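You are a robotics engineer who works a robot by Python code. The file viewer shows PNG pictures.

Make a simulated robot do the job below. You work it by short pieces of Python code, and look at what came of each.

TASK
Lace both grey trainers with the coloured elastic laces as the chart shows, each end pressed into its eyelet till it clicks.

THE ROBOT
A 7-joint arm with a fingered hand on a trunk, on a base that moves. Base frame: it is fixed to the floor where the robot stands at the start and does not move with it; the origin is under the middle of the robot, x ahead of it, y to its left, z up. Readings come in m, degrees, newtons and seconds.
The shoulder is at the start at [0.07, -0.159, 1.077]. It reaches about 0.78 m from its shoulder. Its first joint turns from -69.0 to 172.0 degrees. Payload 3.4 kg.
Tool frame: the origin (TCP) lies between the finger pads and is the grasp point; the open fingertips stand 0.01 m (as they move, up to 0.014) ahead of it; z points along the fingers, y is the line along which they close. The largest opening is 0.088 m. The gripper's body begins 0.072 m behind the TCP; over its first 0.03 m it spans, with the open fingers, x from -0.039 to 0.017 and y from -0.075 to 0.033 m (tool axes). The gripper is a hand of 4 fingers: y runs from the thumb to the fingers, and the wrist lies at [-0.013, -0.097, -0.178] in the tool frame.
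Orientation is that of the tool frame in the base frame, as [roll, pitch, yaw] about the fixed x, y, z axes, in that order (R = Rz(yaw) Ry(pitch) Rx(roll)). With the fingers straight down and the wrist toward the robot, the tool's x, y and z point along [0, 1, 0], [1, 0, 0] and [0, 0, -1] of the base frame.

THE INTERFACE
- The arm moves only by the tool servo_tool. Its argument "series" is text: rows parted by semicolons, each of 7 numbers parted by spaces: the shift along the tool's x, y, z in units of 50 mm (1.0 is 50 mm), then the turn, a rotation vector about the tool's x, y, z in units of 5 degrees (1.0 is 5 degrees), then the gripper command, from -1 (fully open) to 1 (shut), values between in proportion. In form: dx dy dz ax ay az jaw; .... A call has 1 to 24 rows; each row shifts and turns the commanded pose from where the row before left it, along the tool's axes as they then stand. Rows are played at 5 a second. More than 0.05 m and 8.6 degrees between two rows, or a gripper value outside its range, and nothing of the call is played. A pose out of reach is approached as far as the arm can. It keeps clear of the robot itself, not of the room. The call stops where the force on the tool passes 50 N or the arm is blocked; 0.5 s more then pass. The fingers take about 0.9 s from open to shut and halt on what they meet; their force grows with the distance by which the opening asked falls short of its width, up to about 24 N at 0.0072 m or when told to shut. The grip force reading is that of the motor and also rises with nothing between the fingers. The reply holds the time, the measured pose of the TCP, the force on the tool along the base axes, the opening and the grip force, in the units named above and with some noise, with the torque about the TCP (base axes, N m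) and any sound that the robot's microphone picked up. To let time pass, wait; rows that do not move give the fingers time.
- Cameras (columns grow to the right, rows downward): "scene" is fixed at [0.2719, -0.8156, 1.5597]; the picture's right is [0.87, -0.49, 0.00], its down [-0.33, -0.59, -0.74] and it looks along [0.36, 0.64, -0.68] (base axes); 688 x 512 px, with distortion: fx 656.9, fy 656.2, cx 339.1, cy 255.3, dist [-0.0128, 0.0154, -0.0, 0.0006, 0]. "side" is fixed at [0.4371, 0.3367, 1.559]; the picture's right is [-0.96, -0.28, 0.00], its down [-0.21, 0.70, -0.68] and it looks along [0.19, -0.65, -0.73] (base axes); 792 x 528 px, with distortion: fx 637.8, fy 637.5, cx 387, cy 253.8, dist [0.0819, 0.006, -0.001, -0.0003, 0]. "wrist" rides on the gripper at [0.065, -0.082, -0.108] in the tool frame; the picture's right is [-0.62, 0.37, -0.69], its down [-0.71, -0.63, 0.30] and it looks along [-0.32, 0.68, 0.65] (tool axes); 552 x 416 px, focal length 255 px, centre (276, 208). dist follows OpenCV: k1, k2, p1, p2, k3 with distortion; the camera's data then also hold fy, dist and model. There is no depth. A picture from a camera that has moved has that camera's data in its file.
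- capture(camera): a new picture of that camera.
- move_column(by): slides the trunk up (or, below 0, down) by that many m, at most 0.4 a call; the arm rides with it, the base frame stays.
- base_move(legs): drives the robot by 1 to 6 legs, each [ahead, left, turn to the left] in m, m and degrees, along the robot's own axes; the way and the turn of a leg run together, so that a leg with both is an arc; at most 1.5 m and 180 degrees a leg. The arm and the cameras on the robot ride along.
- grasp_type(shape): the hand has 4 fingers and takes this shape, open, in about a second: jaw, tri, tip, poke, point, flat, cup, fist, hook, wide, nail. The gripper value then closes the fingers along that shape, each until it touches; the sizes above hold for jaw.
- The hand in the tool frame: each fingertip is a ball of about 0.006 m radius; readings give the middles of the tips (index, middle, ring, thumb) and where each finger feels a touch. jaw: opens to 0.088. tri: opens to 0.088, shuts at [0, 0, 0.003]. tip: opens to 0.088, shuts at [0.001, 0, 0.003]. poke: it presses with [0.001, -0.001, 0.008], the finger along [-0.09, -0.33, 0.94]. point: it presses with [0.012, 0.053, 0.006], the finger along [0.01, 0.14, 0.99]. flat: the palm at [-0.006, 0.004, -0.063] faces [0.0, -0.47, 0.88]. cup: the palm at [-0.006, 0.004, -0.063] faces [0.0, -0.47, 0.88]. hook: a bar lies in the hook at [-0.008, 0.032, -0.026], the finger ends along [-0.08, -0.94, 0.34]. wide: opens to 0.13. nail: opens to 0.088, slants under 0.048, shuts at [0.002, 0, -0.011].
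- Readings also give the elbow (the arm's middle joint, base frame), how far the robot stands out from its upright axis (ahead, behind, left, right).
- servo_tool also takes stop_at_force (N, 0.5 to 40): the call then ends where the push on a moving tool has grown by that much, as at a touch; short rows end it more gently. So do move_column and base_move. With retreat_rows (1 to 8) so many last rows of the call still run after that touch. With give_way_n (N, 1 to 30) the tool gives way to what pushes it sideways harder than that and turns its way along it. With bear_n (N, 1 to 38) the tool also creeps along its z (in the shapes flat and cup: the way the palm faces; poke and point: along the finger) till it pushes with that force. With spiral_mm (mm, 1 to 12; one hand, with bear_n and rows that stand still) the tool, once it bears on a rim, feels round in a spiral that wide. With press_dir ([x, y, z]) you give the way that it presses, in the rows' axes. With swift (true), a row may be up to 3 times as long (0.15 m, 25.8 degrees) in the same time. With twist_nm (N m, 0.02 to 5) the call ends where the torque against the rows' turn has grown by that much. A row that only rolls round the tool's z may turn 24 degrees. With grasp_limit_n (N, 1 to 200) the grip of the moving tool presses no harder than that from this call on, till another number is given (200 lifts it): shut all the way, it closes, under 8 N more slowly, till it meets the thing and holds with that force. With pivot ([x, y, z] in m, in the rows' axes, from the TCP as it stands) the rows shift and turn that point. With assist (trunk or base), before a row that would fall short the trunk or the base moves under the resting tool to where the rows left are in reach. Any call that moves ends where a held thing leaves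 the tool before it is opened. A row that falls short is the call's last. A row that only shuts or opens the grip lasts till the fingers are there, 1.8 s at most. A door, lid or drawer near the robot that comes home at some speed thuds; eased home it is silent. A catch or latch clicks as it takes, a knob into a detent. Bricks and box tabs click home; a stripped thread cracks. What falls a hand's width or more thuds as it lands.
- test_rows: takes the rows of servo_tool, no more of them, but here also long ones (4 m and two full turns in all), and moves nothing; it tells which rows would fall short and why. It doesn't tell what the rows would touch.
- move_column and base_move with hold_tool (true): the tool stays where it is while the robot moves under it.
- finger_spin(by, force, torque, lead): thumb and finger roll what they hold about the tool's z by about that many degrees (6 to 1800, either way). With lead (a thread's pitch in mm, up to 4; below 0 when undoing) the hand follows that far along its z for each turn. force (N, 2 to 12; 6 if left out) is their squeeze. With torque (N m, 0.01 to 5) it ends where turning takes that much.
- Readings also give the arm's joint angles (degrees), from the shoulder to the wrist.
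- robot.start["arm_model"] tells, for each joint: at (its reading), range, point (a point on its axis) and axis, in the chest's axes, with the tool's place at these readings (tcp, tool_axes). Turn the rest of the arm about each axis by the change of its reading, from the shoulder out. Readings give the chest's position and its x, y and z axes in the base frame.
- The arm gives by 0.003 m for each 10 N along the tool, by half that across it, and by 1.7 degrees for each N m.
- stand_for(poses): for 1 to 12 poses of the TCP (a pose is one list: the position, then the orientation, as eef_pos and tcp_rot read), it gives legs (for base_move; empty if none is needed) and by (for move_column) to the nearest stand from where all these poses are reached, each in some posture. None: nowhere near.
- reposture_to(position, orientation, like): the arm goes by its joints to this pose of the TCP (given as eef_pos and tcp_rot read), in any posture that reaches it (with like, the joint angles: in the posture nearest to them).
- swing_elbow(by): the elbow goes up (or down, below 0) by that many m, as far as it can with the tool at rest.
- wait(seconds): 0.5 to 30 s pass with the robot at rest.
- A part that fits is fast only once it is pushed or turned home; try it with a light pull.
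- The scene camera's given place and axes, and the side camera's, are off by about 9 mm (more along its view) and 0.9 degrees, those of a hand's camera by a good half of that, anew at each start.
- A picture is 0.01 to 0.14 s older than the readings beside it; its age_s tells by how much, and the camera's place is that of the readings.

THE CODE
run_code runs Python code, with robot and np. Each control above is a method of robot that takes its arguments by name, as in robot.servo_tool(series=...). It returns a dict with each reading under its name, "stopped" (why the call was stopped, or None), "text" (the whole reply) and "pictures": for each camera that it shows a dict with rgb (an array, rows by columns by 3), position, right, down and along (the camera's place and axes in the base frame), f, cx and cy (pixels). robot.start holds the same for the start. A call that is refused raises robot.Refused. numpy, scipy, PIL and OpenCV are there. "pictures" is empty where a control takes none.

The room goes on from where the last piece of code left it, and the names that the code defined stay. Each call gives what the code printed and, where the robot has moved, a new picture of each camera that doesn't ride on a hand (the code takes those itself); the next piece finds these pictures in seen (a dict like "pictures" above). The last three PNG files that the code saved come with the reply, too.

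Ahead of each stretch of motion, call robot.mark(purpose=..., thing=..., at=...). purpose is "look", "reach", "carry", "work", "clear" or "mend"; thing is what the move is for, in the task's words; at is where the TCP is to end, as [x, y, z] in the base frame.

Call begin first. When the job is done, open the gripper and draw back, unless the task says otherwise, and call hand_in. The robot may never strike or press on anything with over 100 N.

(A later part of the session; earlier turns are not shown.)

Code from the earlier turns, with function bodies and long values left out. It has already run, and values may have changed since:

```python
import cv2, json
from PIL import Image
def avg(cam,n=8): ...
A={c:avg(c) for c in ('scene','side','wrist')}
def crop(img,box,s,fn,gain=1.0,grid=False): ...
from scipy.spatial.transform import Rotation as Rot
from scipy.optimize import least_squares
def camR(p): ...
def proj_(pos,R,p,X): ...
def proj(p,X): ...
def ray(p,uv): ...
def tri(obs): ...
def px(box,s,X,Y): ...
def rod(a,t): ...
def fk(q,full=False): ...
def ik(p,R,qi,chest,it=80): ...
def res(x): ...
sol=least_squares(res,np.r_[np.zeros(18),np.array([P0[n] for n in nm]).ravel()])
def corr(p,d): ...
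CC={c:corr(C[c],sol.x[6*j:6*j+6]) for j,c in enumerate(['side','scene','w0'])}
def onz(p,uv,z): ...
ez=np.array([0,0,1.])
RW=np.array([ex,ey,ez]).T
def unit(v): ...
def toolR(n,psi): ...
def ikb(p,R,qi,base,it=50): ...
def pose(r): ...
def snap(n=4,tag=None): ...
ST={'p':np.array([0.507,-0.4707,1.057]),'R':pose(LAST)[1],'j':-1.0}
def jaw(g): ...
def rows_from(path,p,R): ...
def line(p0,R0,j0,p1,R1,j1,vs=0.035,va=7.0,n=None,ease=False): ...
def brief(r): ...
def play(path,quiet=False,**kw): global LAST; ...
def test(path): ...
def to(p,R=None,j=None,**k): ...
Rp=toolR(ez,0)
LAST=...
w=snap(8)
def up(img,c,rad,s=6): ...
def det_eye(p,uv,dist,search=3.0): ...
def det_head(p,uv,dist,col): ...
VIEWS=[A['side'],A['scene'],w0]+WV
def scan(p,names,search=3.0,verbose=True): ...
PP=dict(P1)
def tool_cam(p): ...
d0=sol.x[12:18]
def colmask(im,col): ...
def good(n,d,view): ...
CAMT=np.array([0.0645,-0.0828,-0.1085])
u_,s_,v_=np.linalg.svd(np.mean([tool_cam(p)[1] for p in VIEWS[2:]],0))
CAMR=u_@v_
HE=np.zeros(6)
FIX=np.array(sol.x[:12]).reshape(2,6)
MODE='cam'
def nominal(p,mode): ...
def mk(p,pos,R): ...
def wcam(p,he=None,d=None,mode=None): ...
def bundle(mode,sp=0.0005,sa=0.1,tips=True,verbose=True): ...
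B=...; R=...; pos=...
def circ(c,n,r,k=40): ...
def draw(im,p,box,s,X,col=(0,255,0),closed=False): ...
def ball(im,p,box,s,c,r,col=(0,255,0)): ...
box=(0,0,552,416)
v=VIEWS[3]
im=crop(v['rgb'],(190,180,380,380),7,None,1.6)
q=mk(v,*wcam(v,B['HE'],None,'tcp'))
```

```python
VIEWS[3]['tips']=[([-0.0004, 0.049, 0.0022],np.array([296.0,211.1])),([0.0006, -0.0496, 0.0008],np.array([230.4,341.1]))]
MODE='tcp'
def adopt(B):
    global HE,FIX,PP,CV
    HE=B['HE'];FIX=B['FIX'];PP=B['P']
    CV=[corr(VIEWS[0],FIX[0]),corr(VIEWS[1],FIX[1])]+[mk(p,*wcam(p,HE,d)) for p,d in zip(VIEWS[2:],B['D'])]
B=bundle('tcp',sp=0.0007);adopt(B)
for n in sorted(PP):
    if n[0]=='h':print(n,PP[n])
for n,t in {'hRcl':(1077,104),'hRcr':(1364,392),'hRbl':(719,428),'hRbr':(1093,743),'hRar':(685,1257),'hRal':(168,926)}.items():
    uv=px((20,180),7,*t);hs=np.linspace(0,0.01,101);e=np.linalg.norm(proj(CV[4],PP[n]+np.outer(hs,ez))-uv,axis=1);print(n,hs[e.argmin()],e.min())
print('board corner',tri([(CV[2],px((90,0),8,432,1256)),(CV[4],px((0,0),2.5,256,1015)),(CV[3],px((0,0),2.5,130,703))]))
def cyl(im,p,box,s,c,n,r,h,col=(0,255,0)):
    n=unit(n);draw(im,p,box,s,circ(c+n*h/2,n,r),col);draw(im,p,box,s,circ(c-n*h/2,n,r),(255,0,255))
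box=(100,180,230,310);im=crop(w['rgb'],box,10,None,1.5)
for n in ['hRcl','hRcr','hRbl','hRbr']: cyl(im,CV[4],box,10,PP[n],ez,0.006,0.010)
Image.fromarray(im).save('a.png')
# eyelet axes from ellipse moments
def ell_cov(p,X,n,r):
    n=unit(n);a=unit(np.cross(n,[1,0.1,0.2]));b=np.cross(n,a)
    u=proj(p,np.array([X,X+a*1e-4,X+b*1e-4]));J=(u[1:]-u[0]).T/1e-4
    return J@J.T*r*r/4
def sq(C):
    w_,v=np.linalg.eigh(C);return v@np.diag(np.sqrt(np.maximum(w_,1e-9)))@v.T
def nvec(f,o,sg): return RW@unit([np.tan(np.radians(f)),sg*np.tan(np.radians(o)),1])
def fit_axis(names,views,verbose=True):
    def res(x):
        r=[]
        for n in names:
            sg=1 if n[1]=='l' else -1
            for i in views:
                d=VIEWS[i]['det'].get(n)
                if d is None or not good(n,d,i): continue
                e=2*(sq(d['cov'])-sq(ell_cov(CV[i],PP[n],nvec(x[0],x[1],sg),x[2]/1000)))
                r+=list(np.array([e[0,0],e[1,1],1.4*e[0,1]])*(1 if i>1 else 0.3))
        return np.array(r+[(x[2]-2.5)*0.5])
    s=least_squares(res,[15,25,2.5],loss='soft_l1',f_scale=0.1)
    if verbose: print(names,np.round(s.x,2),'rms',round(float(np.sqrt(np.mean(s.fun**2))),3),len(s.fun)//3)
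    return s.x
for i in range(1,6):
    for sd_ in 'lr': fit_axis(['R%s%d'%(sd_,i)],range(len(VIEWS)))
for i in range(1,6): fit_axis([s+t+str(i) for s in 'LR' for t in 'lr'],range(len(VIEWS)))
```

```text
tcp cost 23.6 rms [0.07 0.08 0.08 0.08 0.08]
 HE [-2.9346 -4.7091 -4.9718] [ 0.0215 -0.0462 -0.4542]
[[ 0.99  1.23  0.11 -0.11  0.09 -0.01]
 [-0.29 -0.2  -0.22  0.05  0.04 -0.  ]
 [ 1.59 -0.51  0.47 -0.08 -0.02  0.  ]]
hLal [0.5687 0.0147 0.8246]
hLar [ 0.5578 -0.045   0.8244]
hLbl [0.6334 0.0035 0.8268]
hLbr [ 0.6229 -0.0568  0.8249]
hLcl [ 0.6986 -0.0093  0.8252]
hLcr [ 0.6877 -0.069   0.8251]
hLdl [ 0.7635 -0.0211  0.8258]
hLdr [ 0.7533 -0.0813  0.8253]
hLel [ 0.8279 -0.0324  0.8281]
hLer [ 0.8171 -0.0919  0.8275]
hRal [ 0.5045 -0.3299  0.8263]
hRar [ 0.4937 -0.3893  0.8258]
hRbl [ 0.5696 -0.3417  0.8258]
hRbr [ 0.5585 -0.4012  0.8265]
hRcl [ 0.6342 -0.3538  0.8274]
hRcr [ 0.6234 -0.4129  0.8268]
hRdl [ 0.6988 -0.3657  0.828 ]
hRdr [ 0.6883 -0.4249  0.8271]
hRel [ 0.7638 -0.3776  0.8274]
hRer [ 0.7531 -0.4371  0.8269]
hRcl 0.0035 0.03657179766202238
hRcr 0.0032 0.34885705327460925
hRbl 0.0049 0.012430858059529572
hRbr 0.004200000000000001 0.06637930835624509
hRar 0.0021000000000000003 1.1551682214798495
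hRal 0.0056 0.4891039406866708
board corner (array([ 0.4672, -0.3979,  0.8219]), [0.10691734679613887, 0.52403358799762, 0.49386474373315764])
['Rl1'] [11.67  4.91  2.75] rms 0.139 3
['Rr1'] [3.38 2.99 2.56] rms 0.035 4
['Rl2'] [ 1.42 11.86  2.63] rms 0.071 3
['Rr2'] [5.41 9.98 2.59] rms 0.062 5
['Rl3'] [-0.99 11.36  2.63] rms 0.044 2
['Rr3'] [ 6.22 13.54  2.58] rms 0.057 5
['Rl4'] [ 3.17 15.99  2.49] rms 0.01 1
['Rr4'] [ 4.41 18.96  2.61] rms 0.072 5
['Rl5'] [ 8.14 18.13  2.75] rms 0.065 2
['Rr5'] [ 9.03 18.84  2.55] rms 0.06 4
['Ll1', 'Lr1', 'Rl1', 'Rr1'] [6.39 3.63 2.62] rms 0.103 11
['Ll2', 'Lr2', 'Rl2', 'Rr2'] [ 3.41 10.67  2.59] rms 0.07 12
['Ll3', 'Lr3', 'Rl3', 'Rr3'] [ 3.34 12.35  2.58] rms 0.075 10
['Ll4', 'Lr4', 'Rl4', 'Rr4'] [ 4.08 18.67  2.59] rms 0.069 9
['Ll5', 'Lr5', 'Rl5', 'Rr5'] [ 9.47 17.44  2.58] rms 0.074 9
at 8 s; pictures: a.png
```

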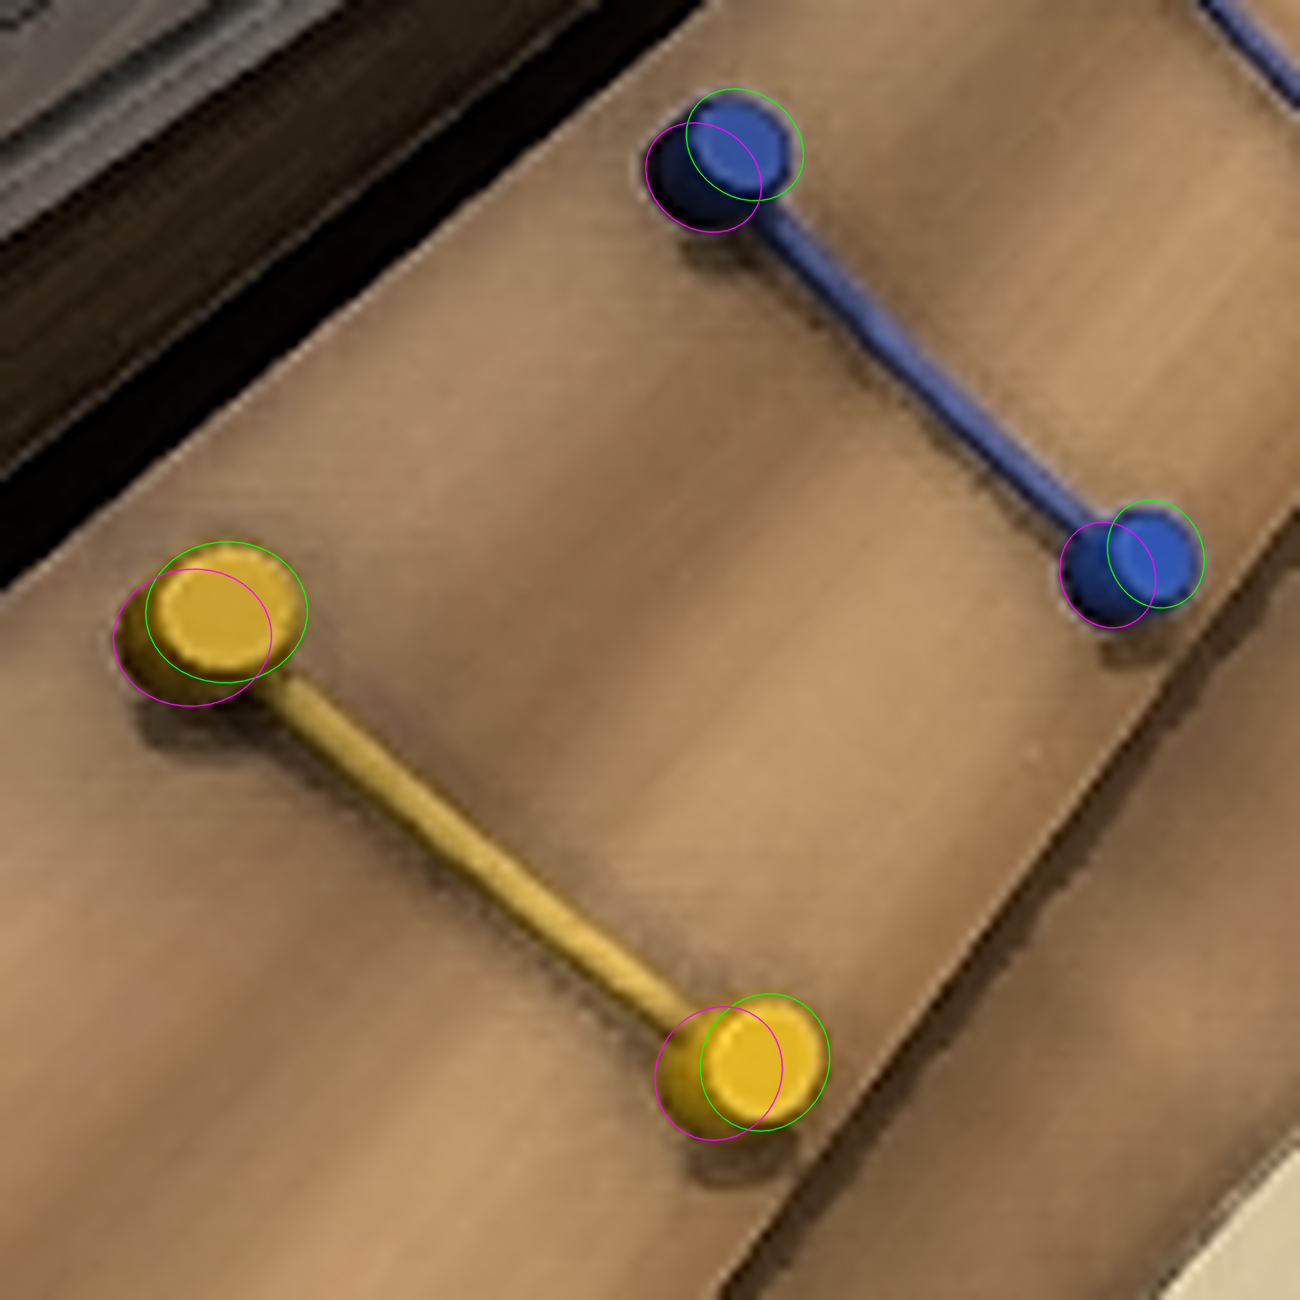

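```python
h=PP['hRbr'].copy();h[2]=0.8268
play(to(h+[0,0,0.022],Rp,jaw(.024),ease=True))
w=snap();print(ST['p'],w['tcp']-ST['p'],LAST['fingertips'])
def pnp(p,names=None,verbose=True,search=3.0,excl=()):
    # corrects one wrist view against the known points; gives the camera and the correction about the TCP
    d=np.zeros(6)
    for it in range(2):
        q=mk(p,*wcam(p,HE,d));det=scan(q,[n for n in (names or sorted(PP)) if n not in excl],search if it==0 else 1.5,False)
        det={n:e for n,e in det.items() if good(n,e,9)}
        if not det: p['det']={};return q,d
        X=np.array([PP[n] for n in det]);UV=np.array([e['c'] for e in det.values()])
        f=lambda d:np.r_[((proj_(*wcam(p,HE,d),p,X)-UV)/0.25).ravel(),d[:3]/0.0015,d[3:]/np.radians(0.2)]
        s=least_squares(f,d,loss='cauchy',x_scale=0.001,f_scale=2.0 if it else 6);d=s.x
    q=mk(p,*wcam(p,HE,d));e=np.linalg.norm(proj(q,X)-UV,axis=1)
    p['det']={n:v for (n,v),ee in zip(det.items(),e) if ee<1.0}
    if verbose: print('pnp mm',np.round(d[:3]*1000,2),'deg',np.round(np.degrees(d[3:]),2),{n:round(float(v),1) for n,v in zip(det,e)})
    return q,d
q,d=pnp(w)
box=(150,170,350,340);im=crop(w['rgb'],box,7,None,1.5)
for t in np.array(LAST['fingertips'])[[0,3]]: ball(im,mk(w,*wcam(w)),box,7,w['tcp']+w['R']@np.array(t),0.006)
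cyl(im,q,box,7,PP['hRbr'],ez,.006,.01)
Image.fromarray(im).save('a.png');crop(w['rgb'],(0,0,552,416),2.5,'b.png',1.4)
```

```text
clock=9.5 pos=[0.5586, -0.4001, 0.851] rot=[-179.8, -0.5, 79.8] force=[-0.6, 0.7, 0.0] gap=0.0243 force=0.0 joint angles=[146.2, 23.4, -48.6, 114.5, 98.7, -34.1, -128.9] | stopped: None | joints allow a turn about the tool's z of: [280.0, -170.0]
[ 0.5585 -0.4012  0.8488] [0.0001 0.0011 0.0022] [[-0.0002, 0.0187, 0.0031], [-0.0074, -0.003, -0.04], [-0.021, -0.0062, -0.0465], [0.0007, -0.0176, 0.002]]
pnp mm [2.96 0.06 0.56] deg [-0.11 -0.05  0.07] {'Rr1': 0.3, 'hRal': 0.0, 'hRar': 0.3, 'hRbl': 0.7, 'hRbr': 0.8, 'hRcl': 0.3, 'hRcr': 0.2, 'hRdl': 0.4, 'hRdr': 0.0, 'hRel': 0.3, 'hRer': 0.3}
at 10 s; pictures: scene, side, a.png, b.png
```

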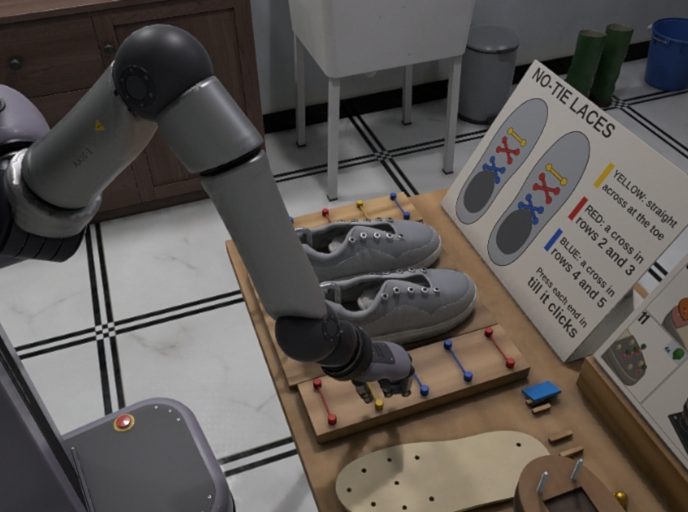

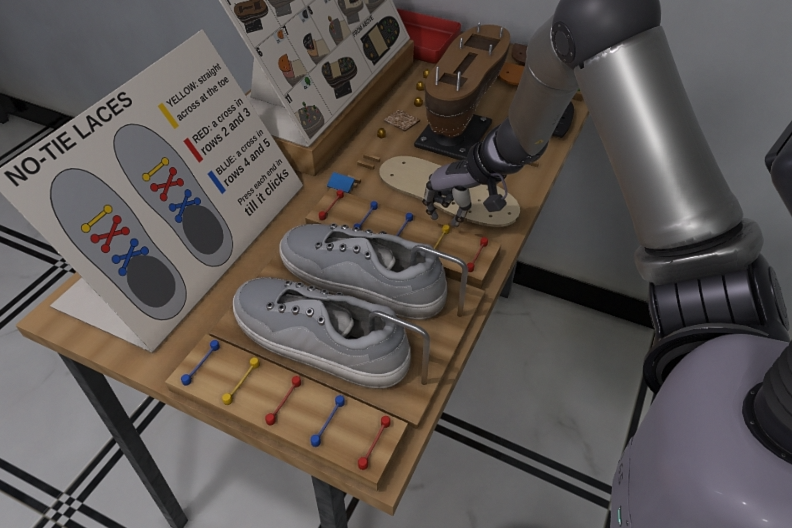

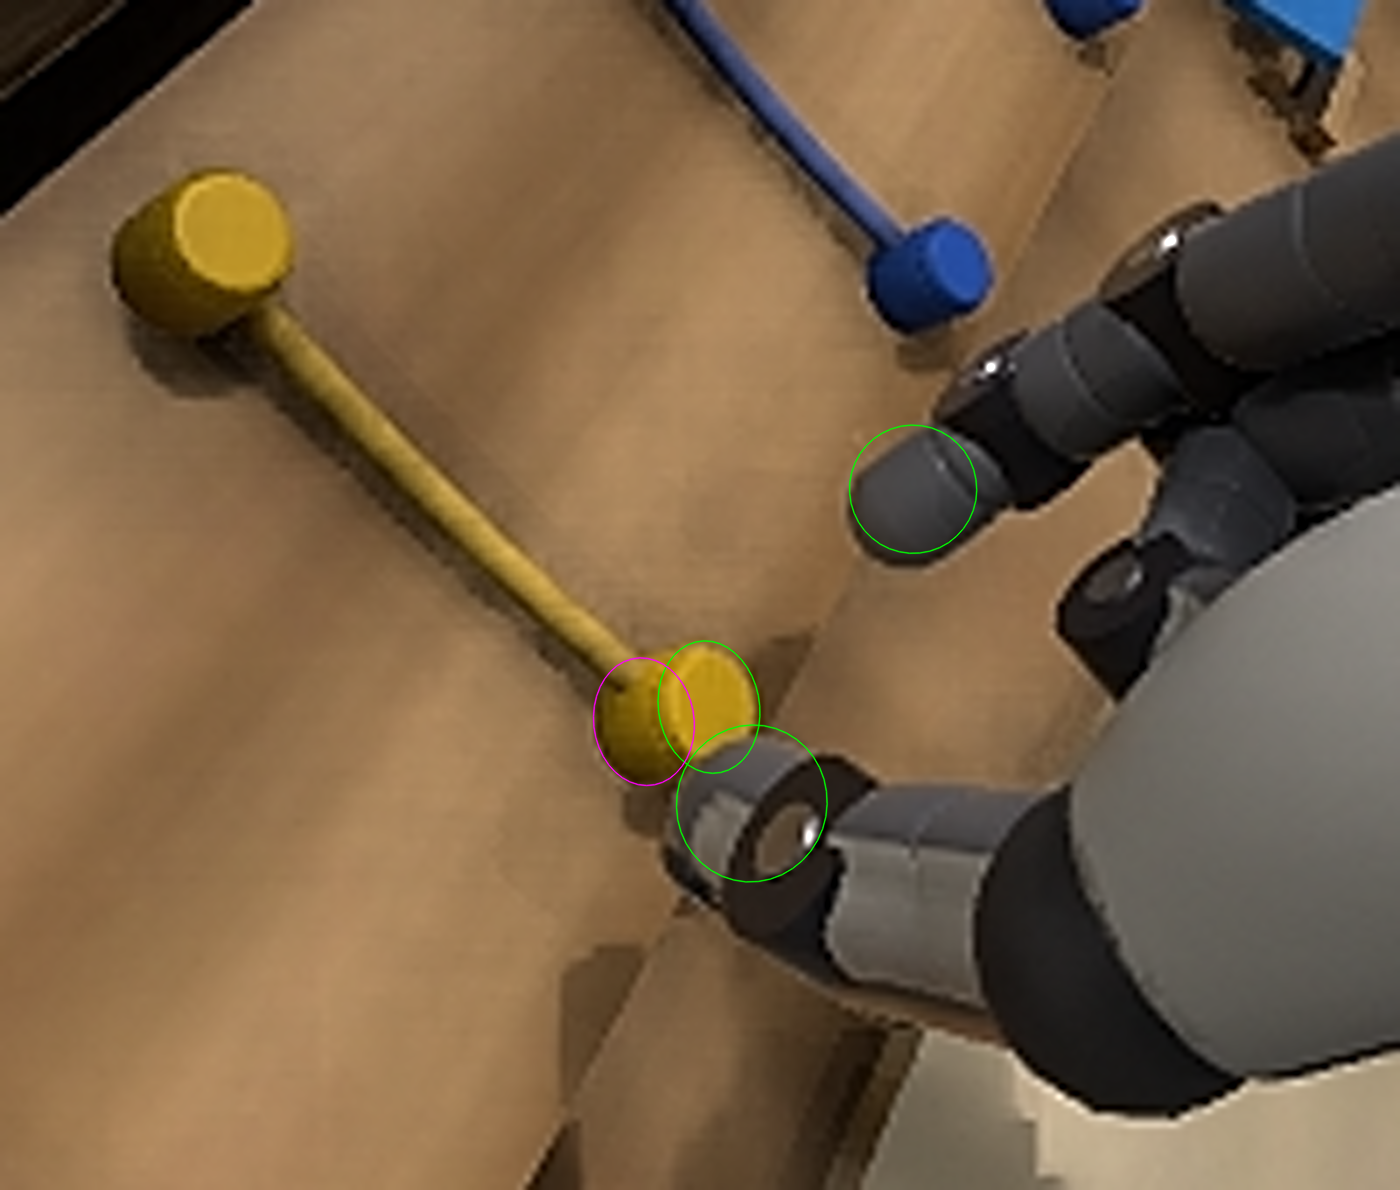

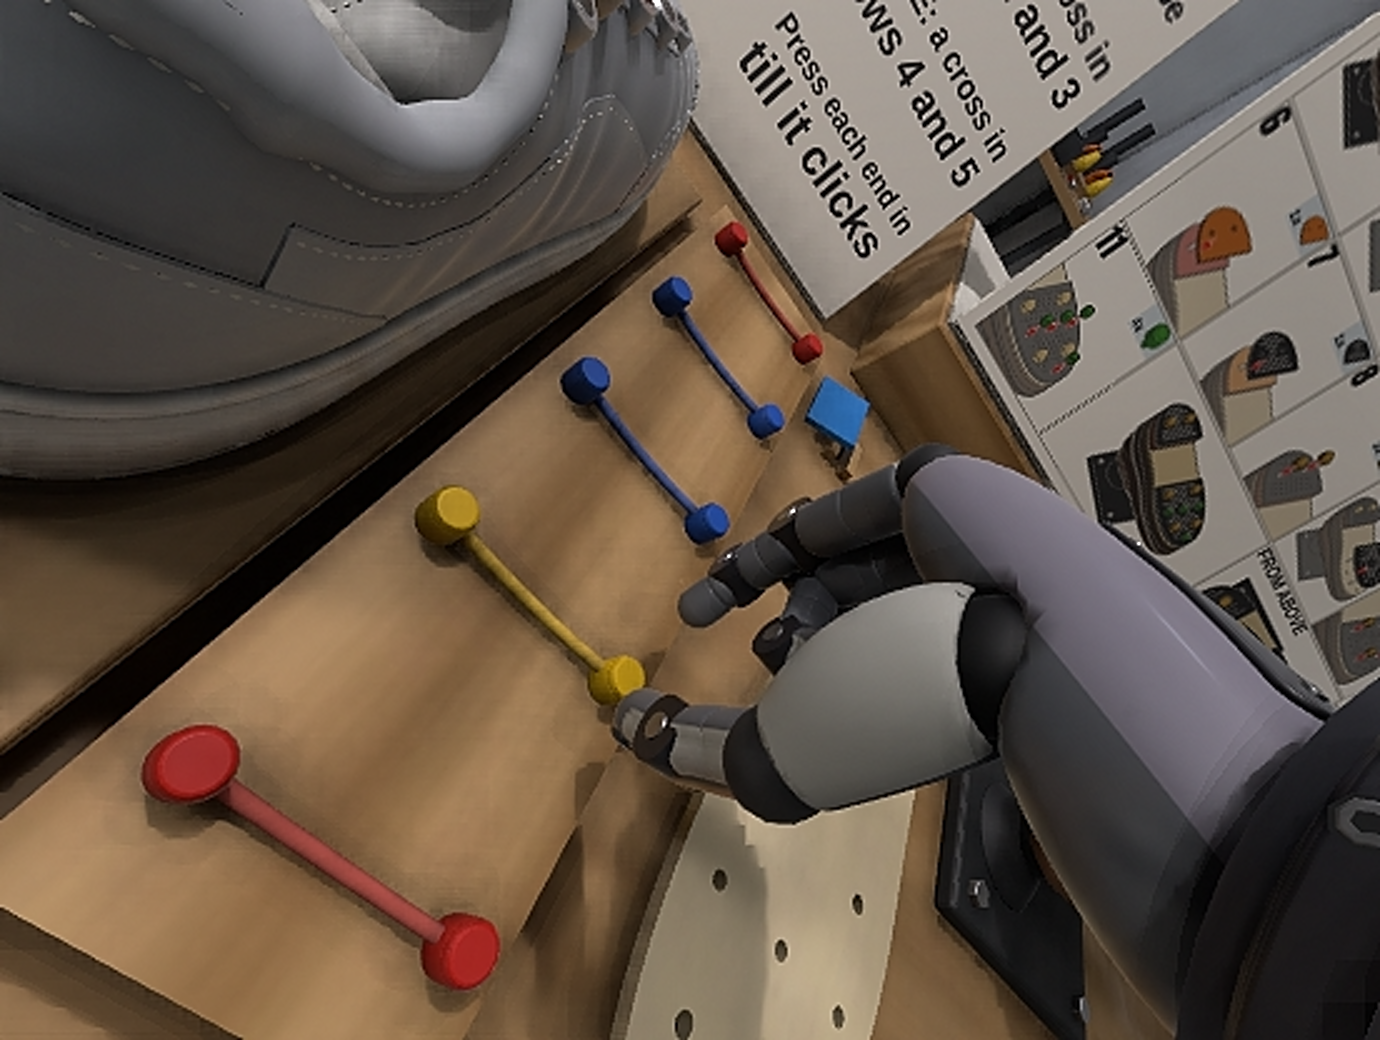

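```python
for n in ('hRbr','Rr1'): w['det'].pop(n,None)
VIEWS.append(w);w['tips']=[([-0.0002, 0.0187, 0.0031],px(box,7,911,503))]
for p in VIEWS[2:]:
    t,R=tool_cam(p);print(t*1000,np.degrees(Rot.from_matrix(R@CAMR.T).as_rotvec()))
Bc=bundle('cam',sp=0.0007);B=bundle('tcp',sp=0.0007)
for BB,m in((Bc,'cam'),(B,'tcp')):
    pos,R=wcam(w,BB['HE'],BB['D'][-1],m);p0_,R0_=wcam(w,BB['HE'],None,m)
    Xc=R.T@(BB['P']['hRbr']-pos);Xw=p0_+R0_@Xc
    print(m,BB['P']['hRbr'],'in tool',w['R'].T@(Xw-w['tcp'])*1000, np.linalg.norm(BB['P']['hRer']-BB['P']['hRar']),np.linalg.norm(BB['P']['hRal']-BB['P']['hRar']))
crop(w['rgb'],(210,80,340,230),9,'a.png',1.5)
```

```text
[  64.152   -82.9878 -110.6121] [-0.0267 -0.0092 -0.007 ]
[  63.9112  -83.6    -108.2117] [0.0242 0.1598 0.0413]
[  64.5531  -82.6559 -108.5967] [ 0.0025 -0.1505 -0.0343]
[  63.5927  -81.9609 -108.2638] [-0.0244 -0.0273  0.0773]
cam cost 27.7 rms [0.08 0.1  0.09 0.08 0.05 0.09]
 HE [-2.8114 -5.8378 -4.9049] [-0.037  -0.1939 -0.7102]
[[ 0.65  0.91 -0.95 -0.1   0.18 -0.05]
 [-0.16 -0.47 -0.01 -0.    0.02  0.01]
 [ 0.1  -0.39  0.01 -0.    0.01 -0.08]
 [ 0.46  0.84  0.31 -0.   -0.02  0.07]]
tcp cost 25.8 rms [0.08 0.1  0.09 0.09 0.06 0.1 ]
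 HE [-2.4432 -5.5416 -5.9911] [-0.0646 -0.2468 -0.6006]
[[ 0.47  0.97  0.69 -0.07  0.1  -0.02]
 [-0.79 -0.16 -0.23  0.08  0.07 -0.01]
 [ 0.38 -0.36  0.16 -0.09  0.01 -0.  ]
 [ 1.26  0.22  0.09 -0.01 -0.03  0.03]]
cam [ 0.5571 -0.4009  0.8264] in tool [-2.1758 -1.5529 24.8464] 0.26365276396944676 0.060407469660409364
tcp [ 0.5565 -0.4002  0.827 ] in tool [-1.1081 -3.224  24.0929] 0.2638890290842592 0.06044092474689591
at 10 s; pictures: a.png
```

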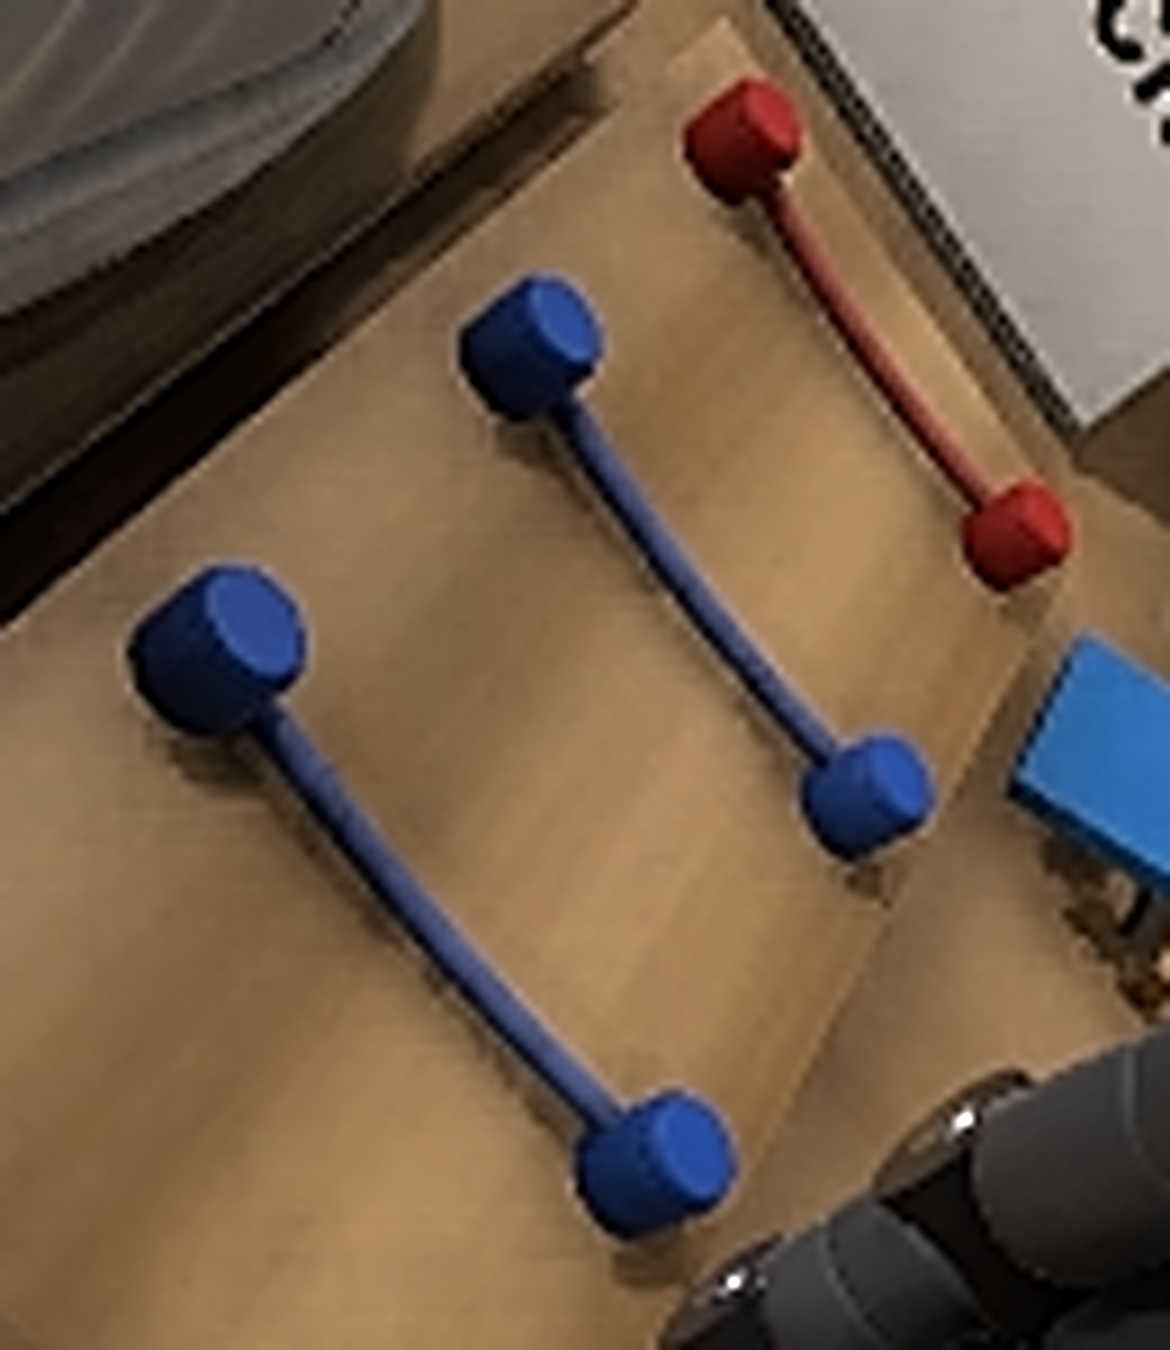

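```python
adopt(B)
def in_tool(p,q,X):
    Xc=camR(q).T@(X-q['position']);p0_,R0_=wcam(p);return p['R'].T@(p0_+R0_@Xc-p['tcp'])
e=in_tool(w,CV[-1],PP['hRbr']);print(e)
GOAL=np.array([0.0002,0.0005,0.0050])
tgt=ST['p']+w['R']@(e-GOAL)
path=to(tgt+[0,0,0.004],n=3)+[(tgt+[0,0,0.002],ST['R'],ST['j']),(tgt,ST['R'],ST['j']),(tgt,ST['R'],ST['j']),(tgt,ST['R'],ST['j'])]
play(path)
w=snap();q,d=pnp(w,[n for n in PP if n[0]=='h'],excl=['hRbr'],search=4);print(in_tool(w,q,PP['hRbr'])*1000,LAST['fingertips'],w['tcp']-ST['p'])
box=(220,210,330,320);im=crop(w['rgb'],box,10,None,1.5)
for t in np.array(LAST['fingertips'])[[0,3]]: ball(im,mk(w,*wcam(w)),box,10,w['tcp']+w['R']@np.array(t),0.006)
cyl(im,q,box,10,PP['hRbr'],ez,.006,.01)
Image.fromarray(im).save('a.png')
s1=avg('side',4);s2=avg('scene',4)
Image.fromarray(np.hstack([crop(s1['rgb'],(410,185,480,255),10,None,1.5),crop(s2['rgb'],(345,360,415,430),10,None,1.5)])).save('b.png')
```

```text
[-0.0011 -0.0032  0.0241]
clock=11.0 pos=[0.5533, -0.399, 0.8318] rot=[-179.9, -0.6, 79.8] force=[0.3, -0.9, 0.7] gap=0.0249 force=0.0 joint angles=[144.2, 26.0, -47.5, 114.6, 103.4, -34.3, -134.7] | stopped: None | mean force: [-0.17, 0.12, 0.49] / touch: [[0.0022, 0.0205, 0.0106], -, -, -] / joints allow a turn about the tool's z of: [280.0, -170.0]
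pnp mm [ 1.68 -0.24  0.19] deg [-0.04 -0.01  0.02] {'hRal': 0.1, 'hRar': 0.1, 'hRbl': 0.3, 'hRcl': 0.2, 'hRcr': 0.1, 'hRdl': 0.1, 'hRdr': 0.1, 'hRel': 0.1, 'hRer': 0.3}
[-0.7248  1.6276  4.9858] [[-0.0002, 0.0187, 0.0031], [-0.0074, -0.003, -0.04], [-0.021, -0.0062, -0.0465], [0.0007, -0.0176, 0.002]] [-0.0012  0.0026  0.0021]
at 11 s; pictures: scene, side, a.png, b.png
```

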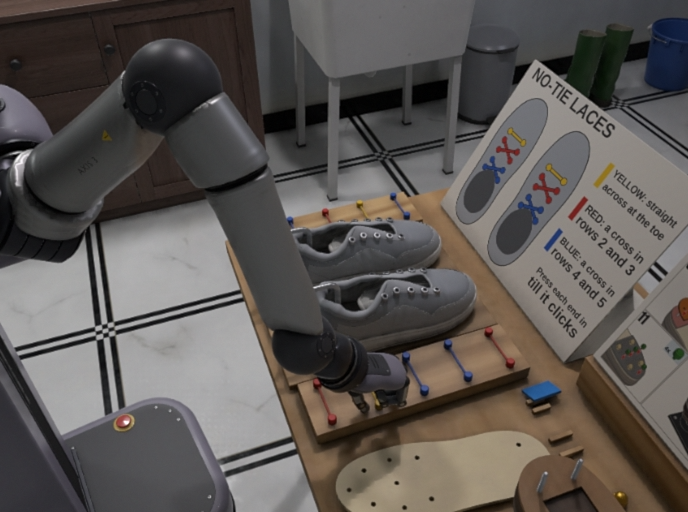

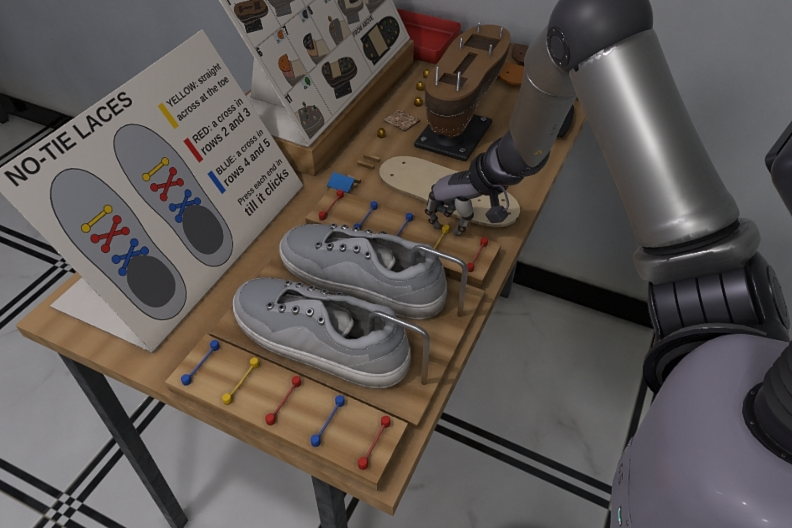

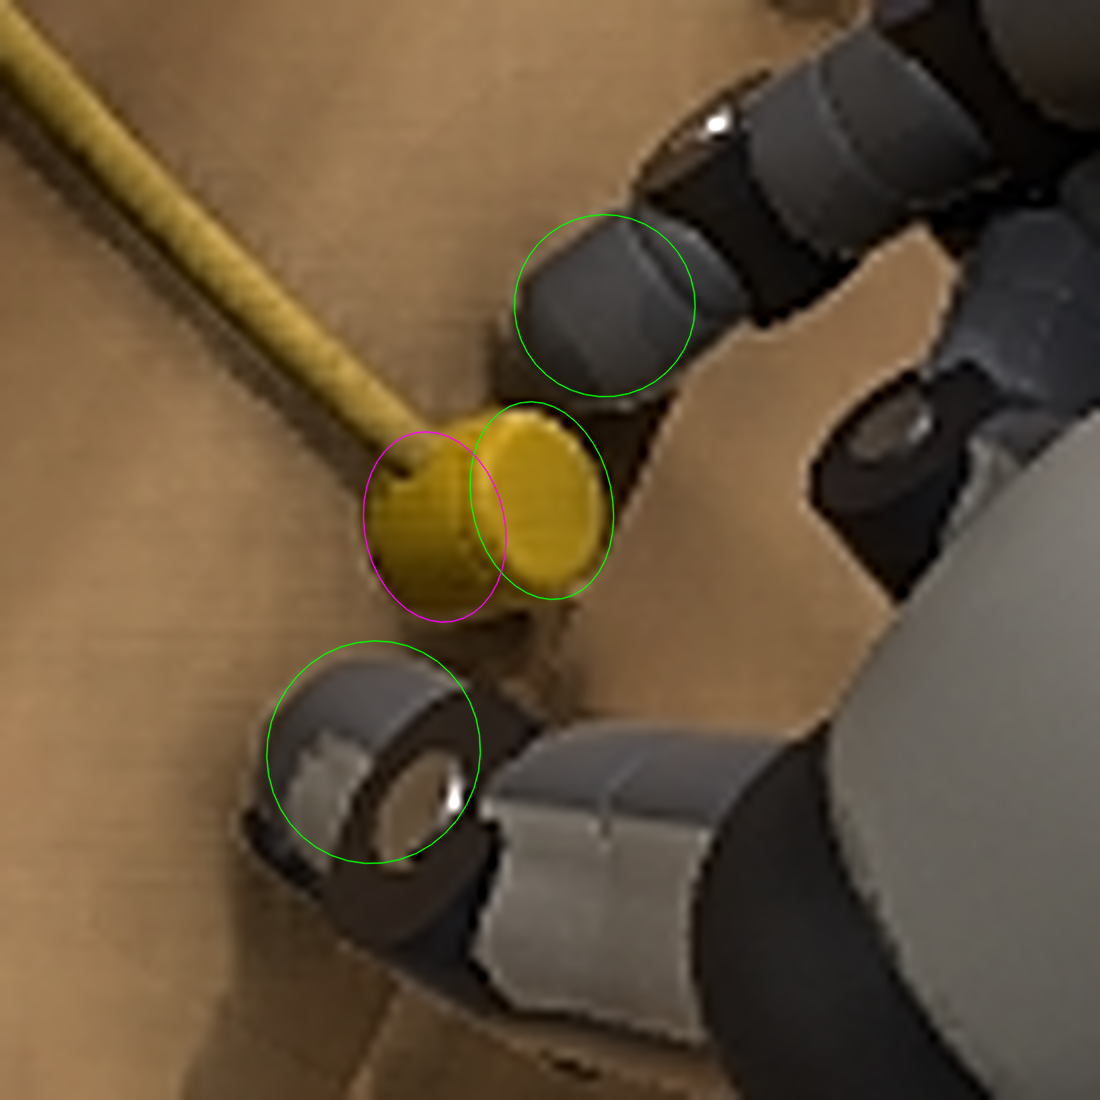

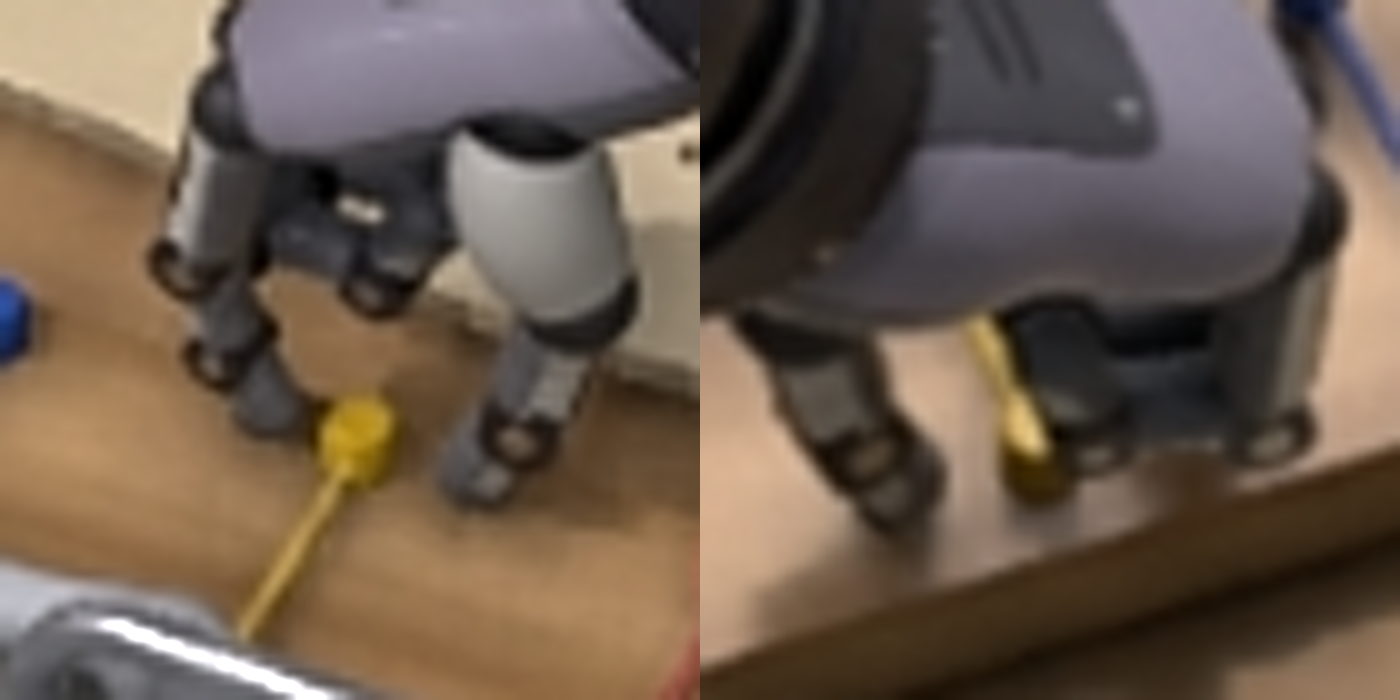

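```python
e=in_tool(w,q,PP['hRbr']);tgt=ST['p']+w['R']@(e-np.array([0.0002,0.0005,0.0056]))
play([(tgt,ST['R'],ST['j']),(tgt,ST['R'],1.0),(tgt,ST['R'],1.0),(tgt,ST['R'],1.0)],grasp_limit_n=16)
w=snap();q,d=pnp(w,[n for n in PP if n[0]=='h'],excl=['hRbr'],search=4);print(in_tool(w,q,PP['hRbr'])*1000,LAST['fingertips'],w['tcp']-ST['p'])
box=(220,210,330,320);im=crop(w['rgb'],box,10,None,1.5)
for t in np.array(LAST['fingertips'])[[0,3]]: ball(im,mk(w,*wcam(w)),box,10,w['tcp']+w['R']@np.array(t),0.006)
cyl(im,q,box,10,PP['hRbr'],ez,.006,.01)
Image.fromarray(im).save('a.png')
s1=avg('side',4);s2=avg('scene',4)
Image.fromarray(np.hstack([crop(s1['rgb'],(410,185,480,255),10,None,1.5),crop(s2['rgb'],(345,360,415,430),10,None,1.5)])).save('b.png')
```

```text
clock=13.0 pos=[0.5552, -0.4005, 0.8327] rot=[-179.9, -0.5, 79.8] force=[2.1, -0.6, 0.1] gap=0.0113 force=6.5 joint angles=[144.1, 26.0, -47.4, 114.1, 103.0, -34.2, -134.2] | stopped: None | mean force: [1.19, -0.42, 0.8] / touch: [[0.0019, 0.0047, 0.003], -, -, [0.0005, -0.0072, 0.0031]] / joints allow a turn about the tool's z of: [290.0, -170.0]
pnp mm [ 1.36 -0.38 -1.  ] deg [ 0.03 -0.06  0.02] {'hRal': 0.2, 'hRar': 0.3, 'hRbl': 0.4, 'hRcl': 0.2, 'hRcr': 0.2, 'hRdl': 0.1, 'hRdr': 0.1, 'hRel': 0.1, 'hRer': 0.3}
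[ 0.6206 -0.2209  4.7034] [[0.0013, 0.0077, 0.0036], [-0.0072, -0.003, -0.0463], [-0.021, -0.0059, -0.052], [0.0002, -0.0106, 0.0013]] [-0.0003  0.0022  0.0024]
at 13 s; pictures: scene, side, a.png, b.png
```

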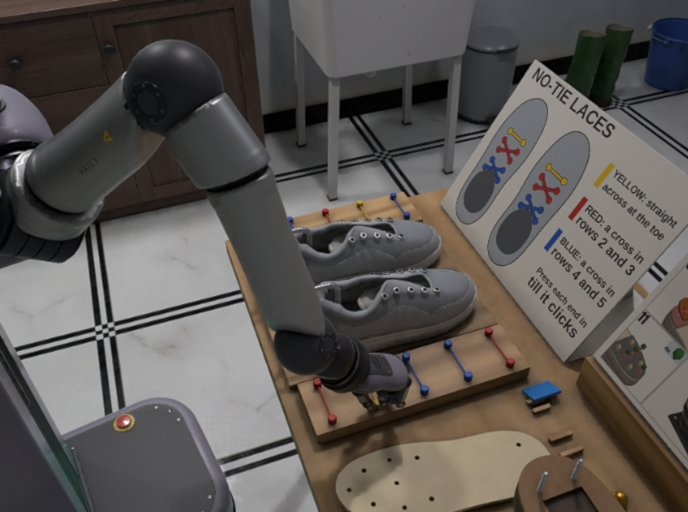

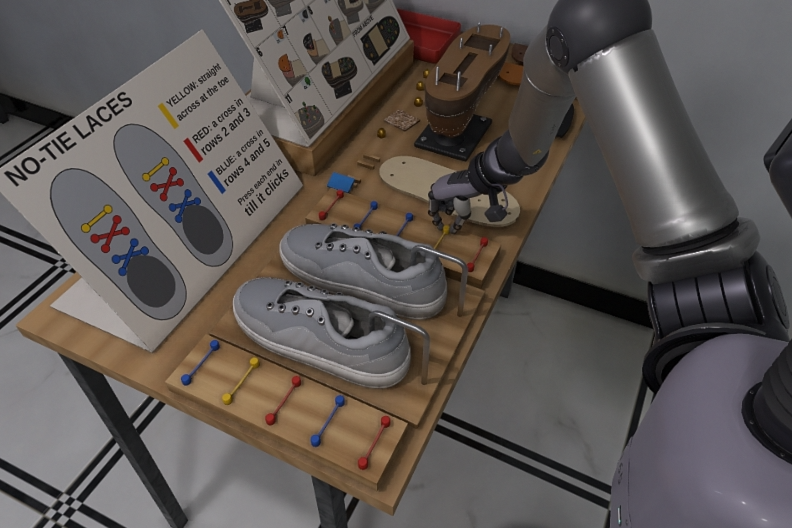

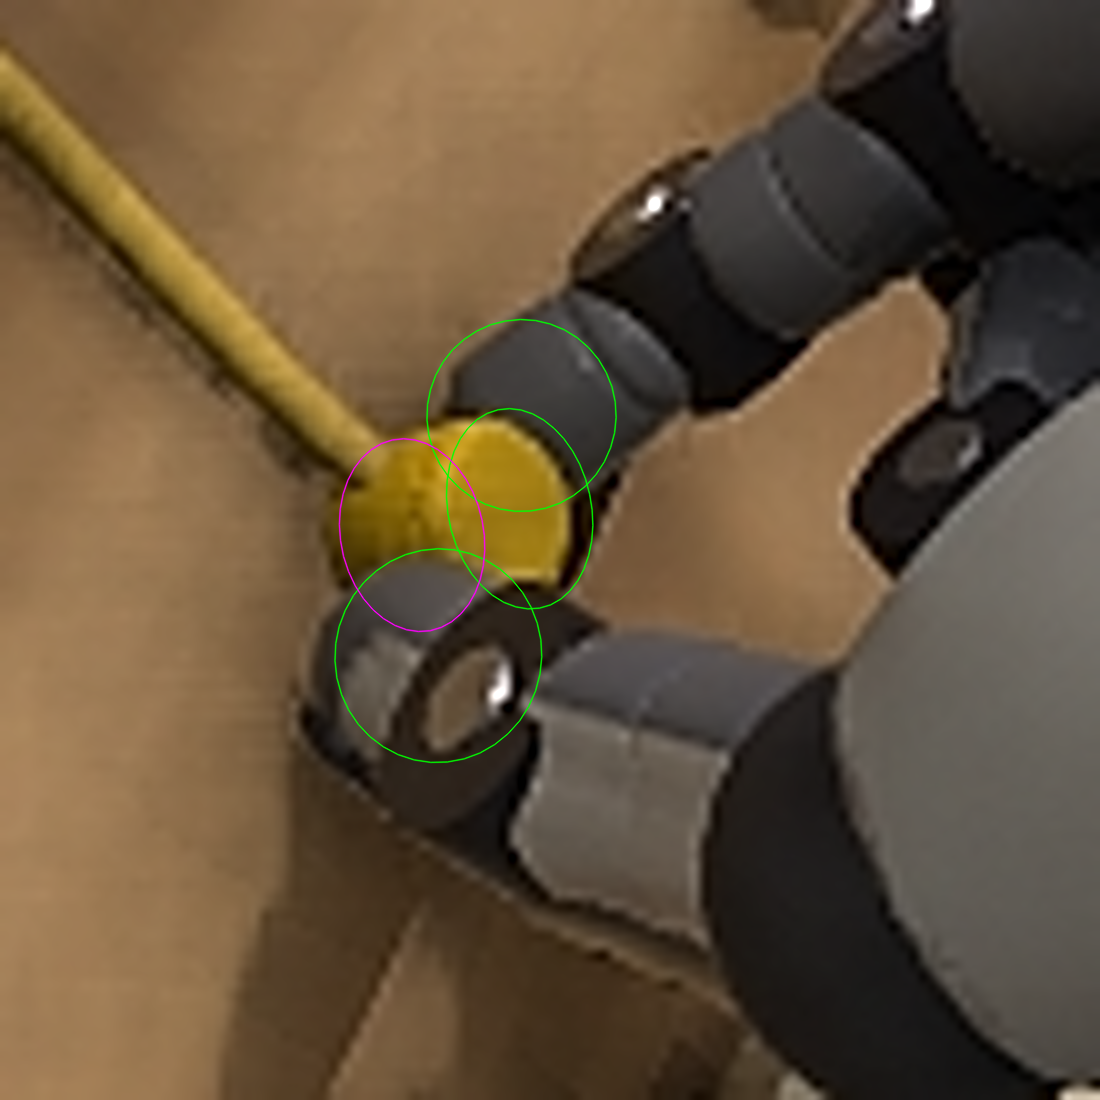

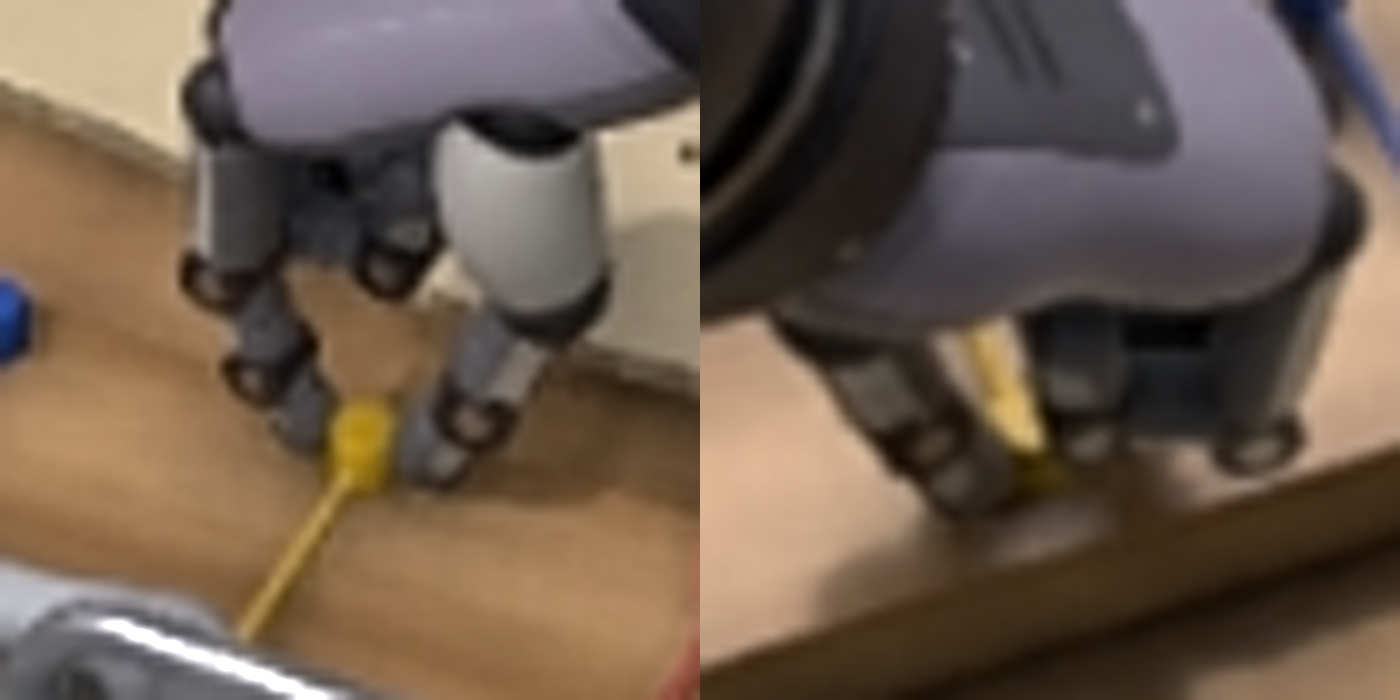

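```python
robot.mark(purpose='carry',thing='yellow lace, first end',at=list(PP['Rr1']+[0,0,0.005]))
p=ST['p'].copy();R=ST['R']
play([(p+[0,0,z],R,1.0) for z in (0.002,0.005,0.009,0.014,0.020,0.027,0.033,0.036,0.036,0.036)])
w=snap();print(LAST['fingertips'])
box=(220,210,330,320);im=crop(w['rgb'],box,10,None,1.5)
Image.fromarray(im).save('a.png');crop(w['rgb'],(0,0,552,416),2.5,'c.png',1.4)
s1=avg('side',4);s2=avg('scene',4)
Image.fromarray(np.hstack([crop(s1['rgb'],(410,175,480,255),10,None,1.5),crop(s2['rgb'],(345,350,415,430),10,None,1.5)])).save('b.png')
```

```text
clock=15.2 pos=[0.5543, -0.4025, 0.8685] rot=[-179.9, -0.5, 79.8] force=[0.7, 0.5, -0.4] gap=0.0098 force=7.3 joint angles=[148.5, 21.5, -50.7, 115.1, 94.6, -34.8, -124.9] | stopped: None | mean force: [-0.07, 0.48, -0.18] / touch: [[0.0027, 0.0045, 0.0027], -, -, [0.0013, -0.0067, 0.0016]] / joints allow a turn about the tool's z of: [280.0, -170.0]
[[0.0019, 0.0086, 0.0033], [-0.0068, -0.0021, -0.0485], [-0.0212, -0.0042, -0.056], [0.0001, -0.0118, 0.0022]]
at 16 s; pictures: scene, side, a.png, c.png, b.png
```

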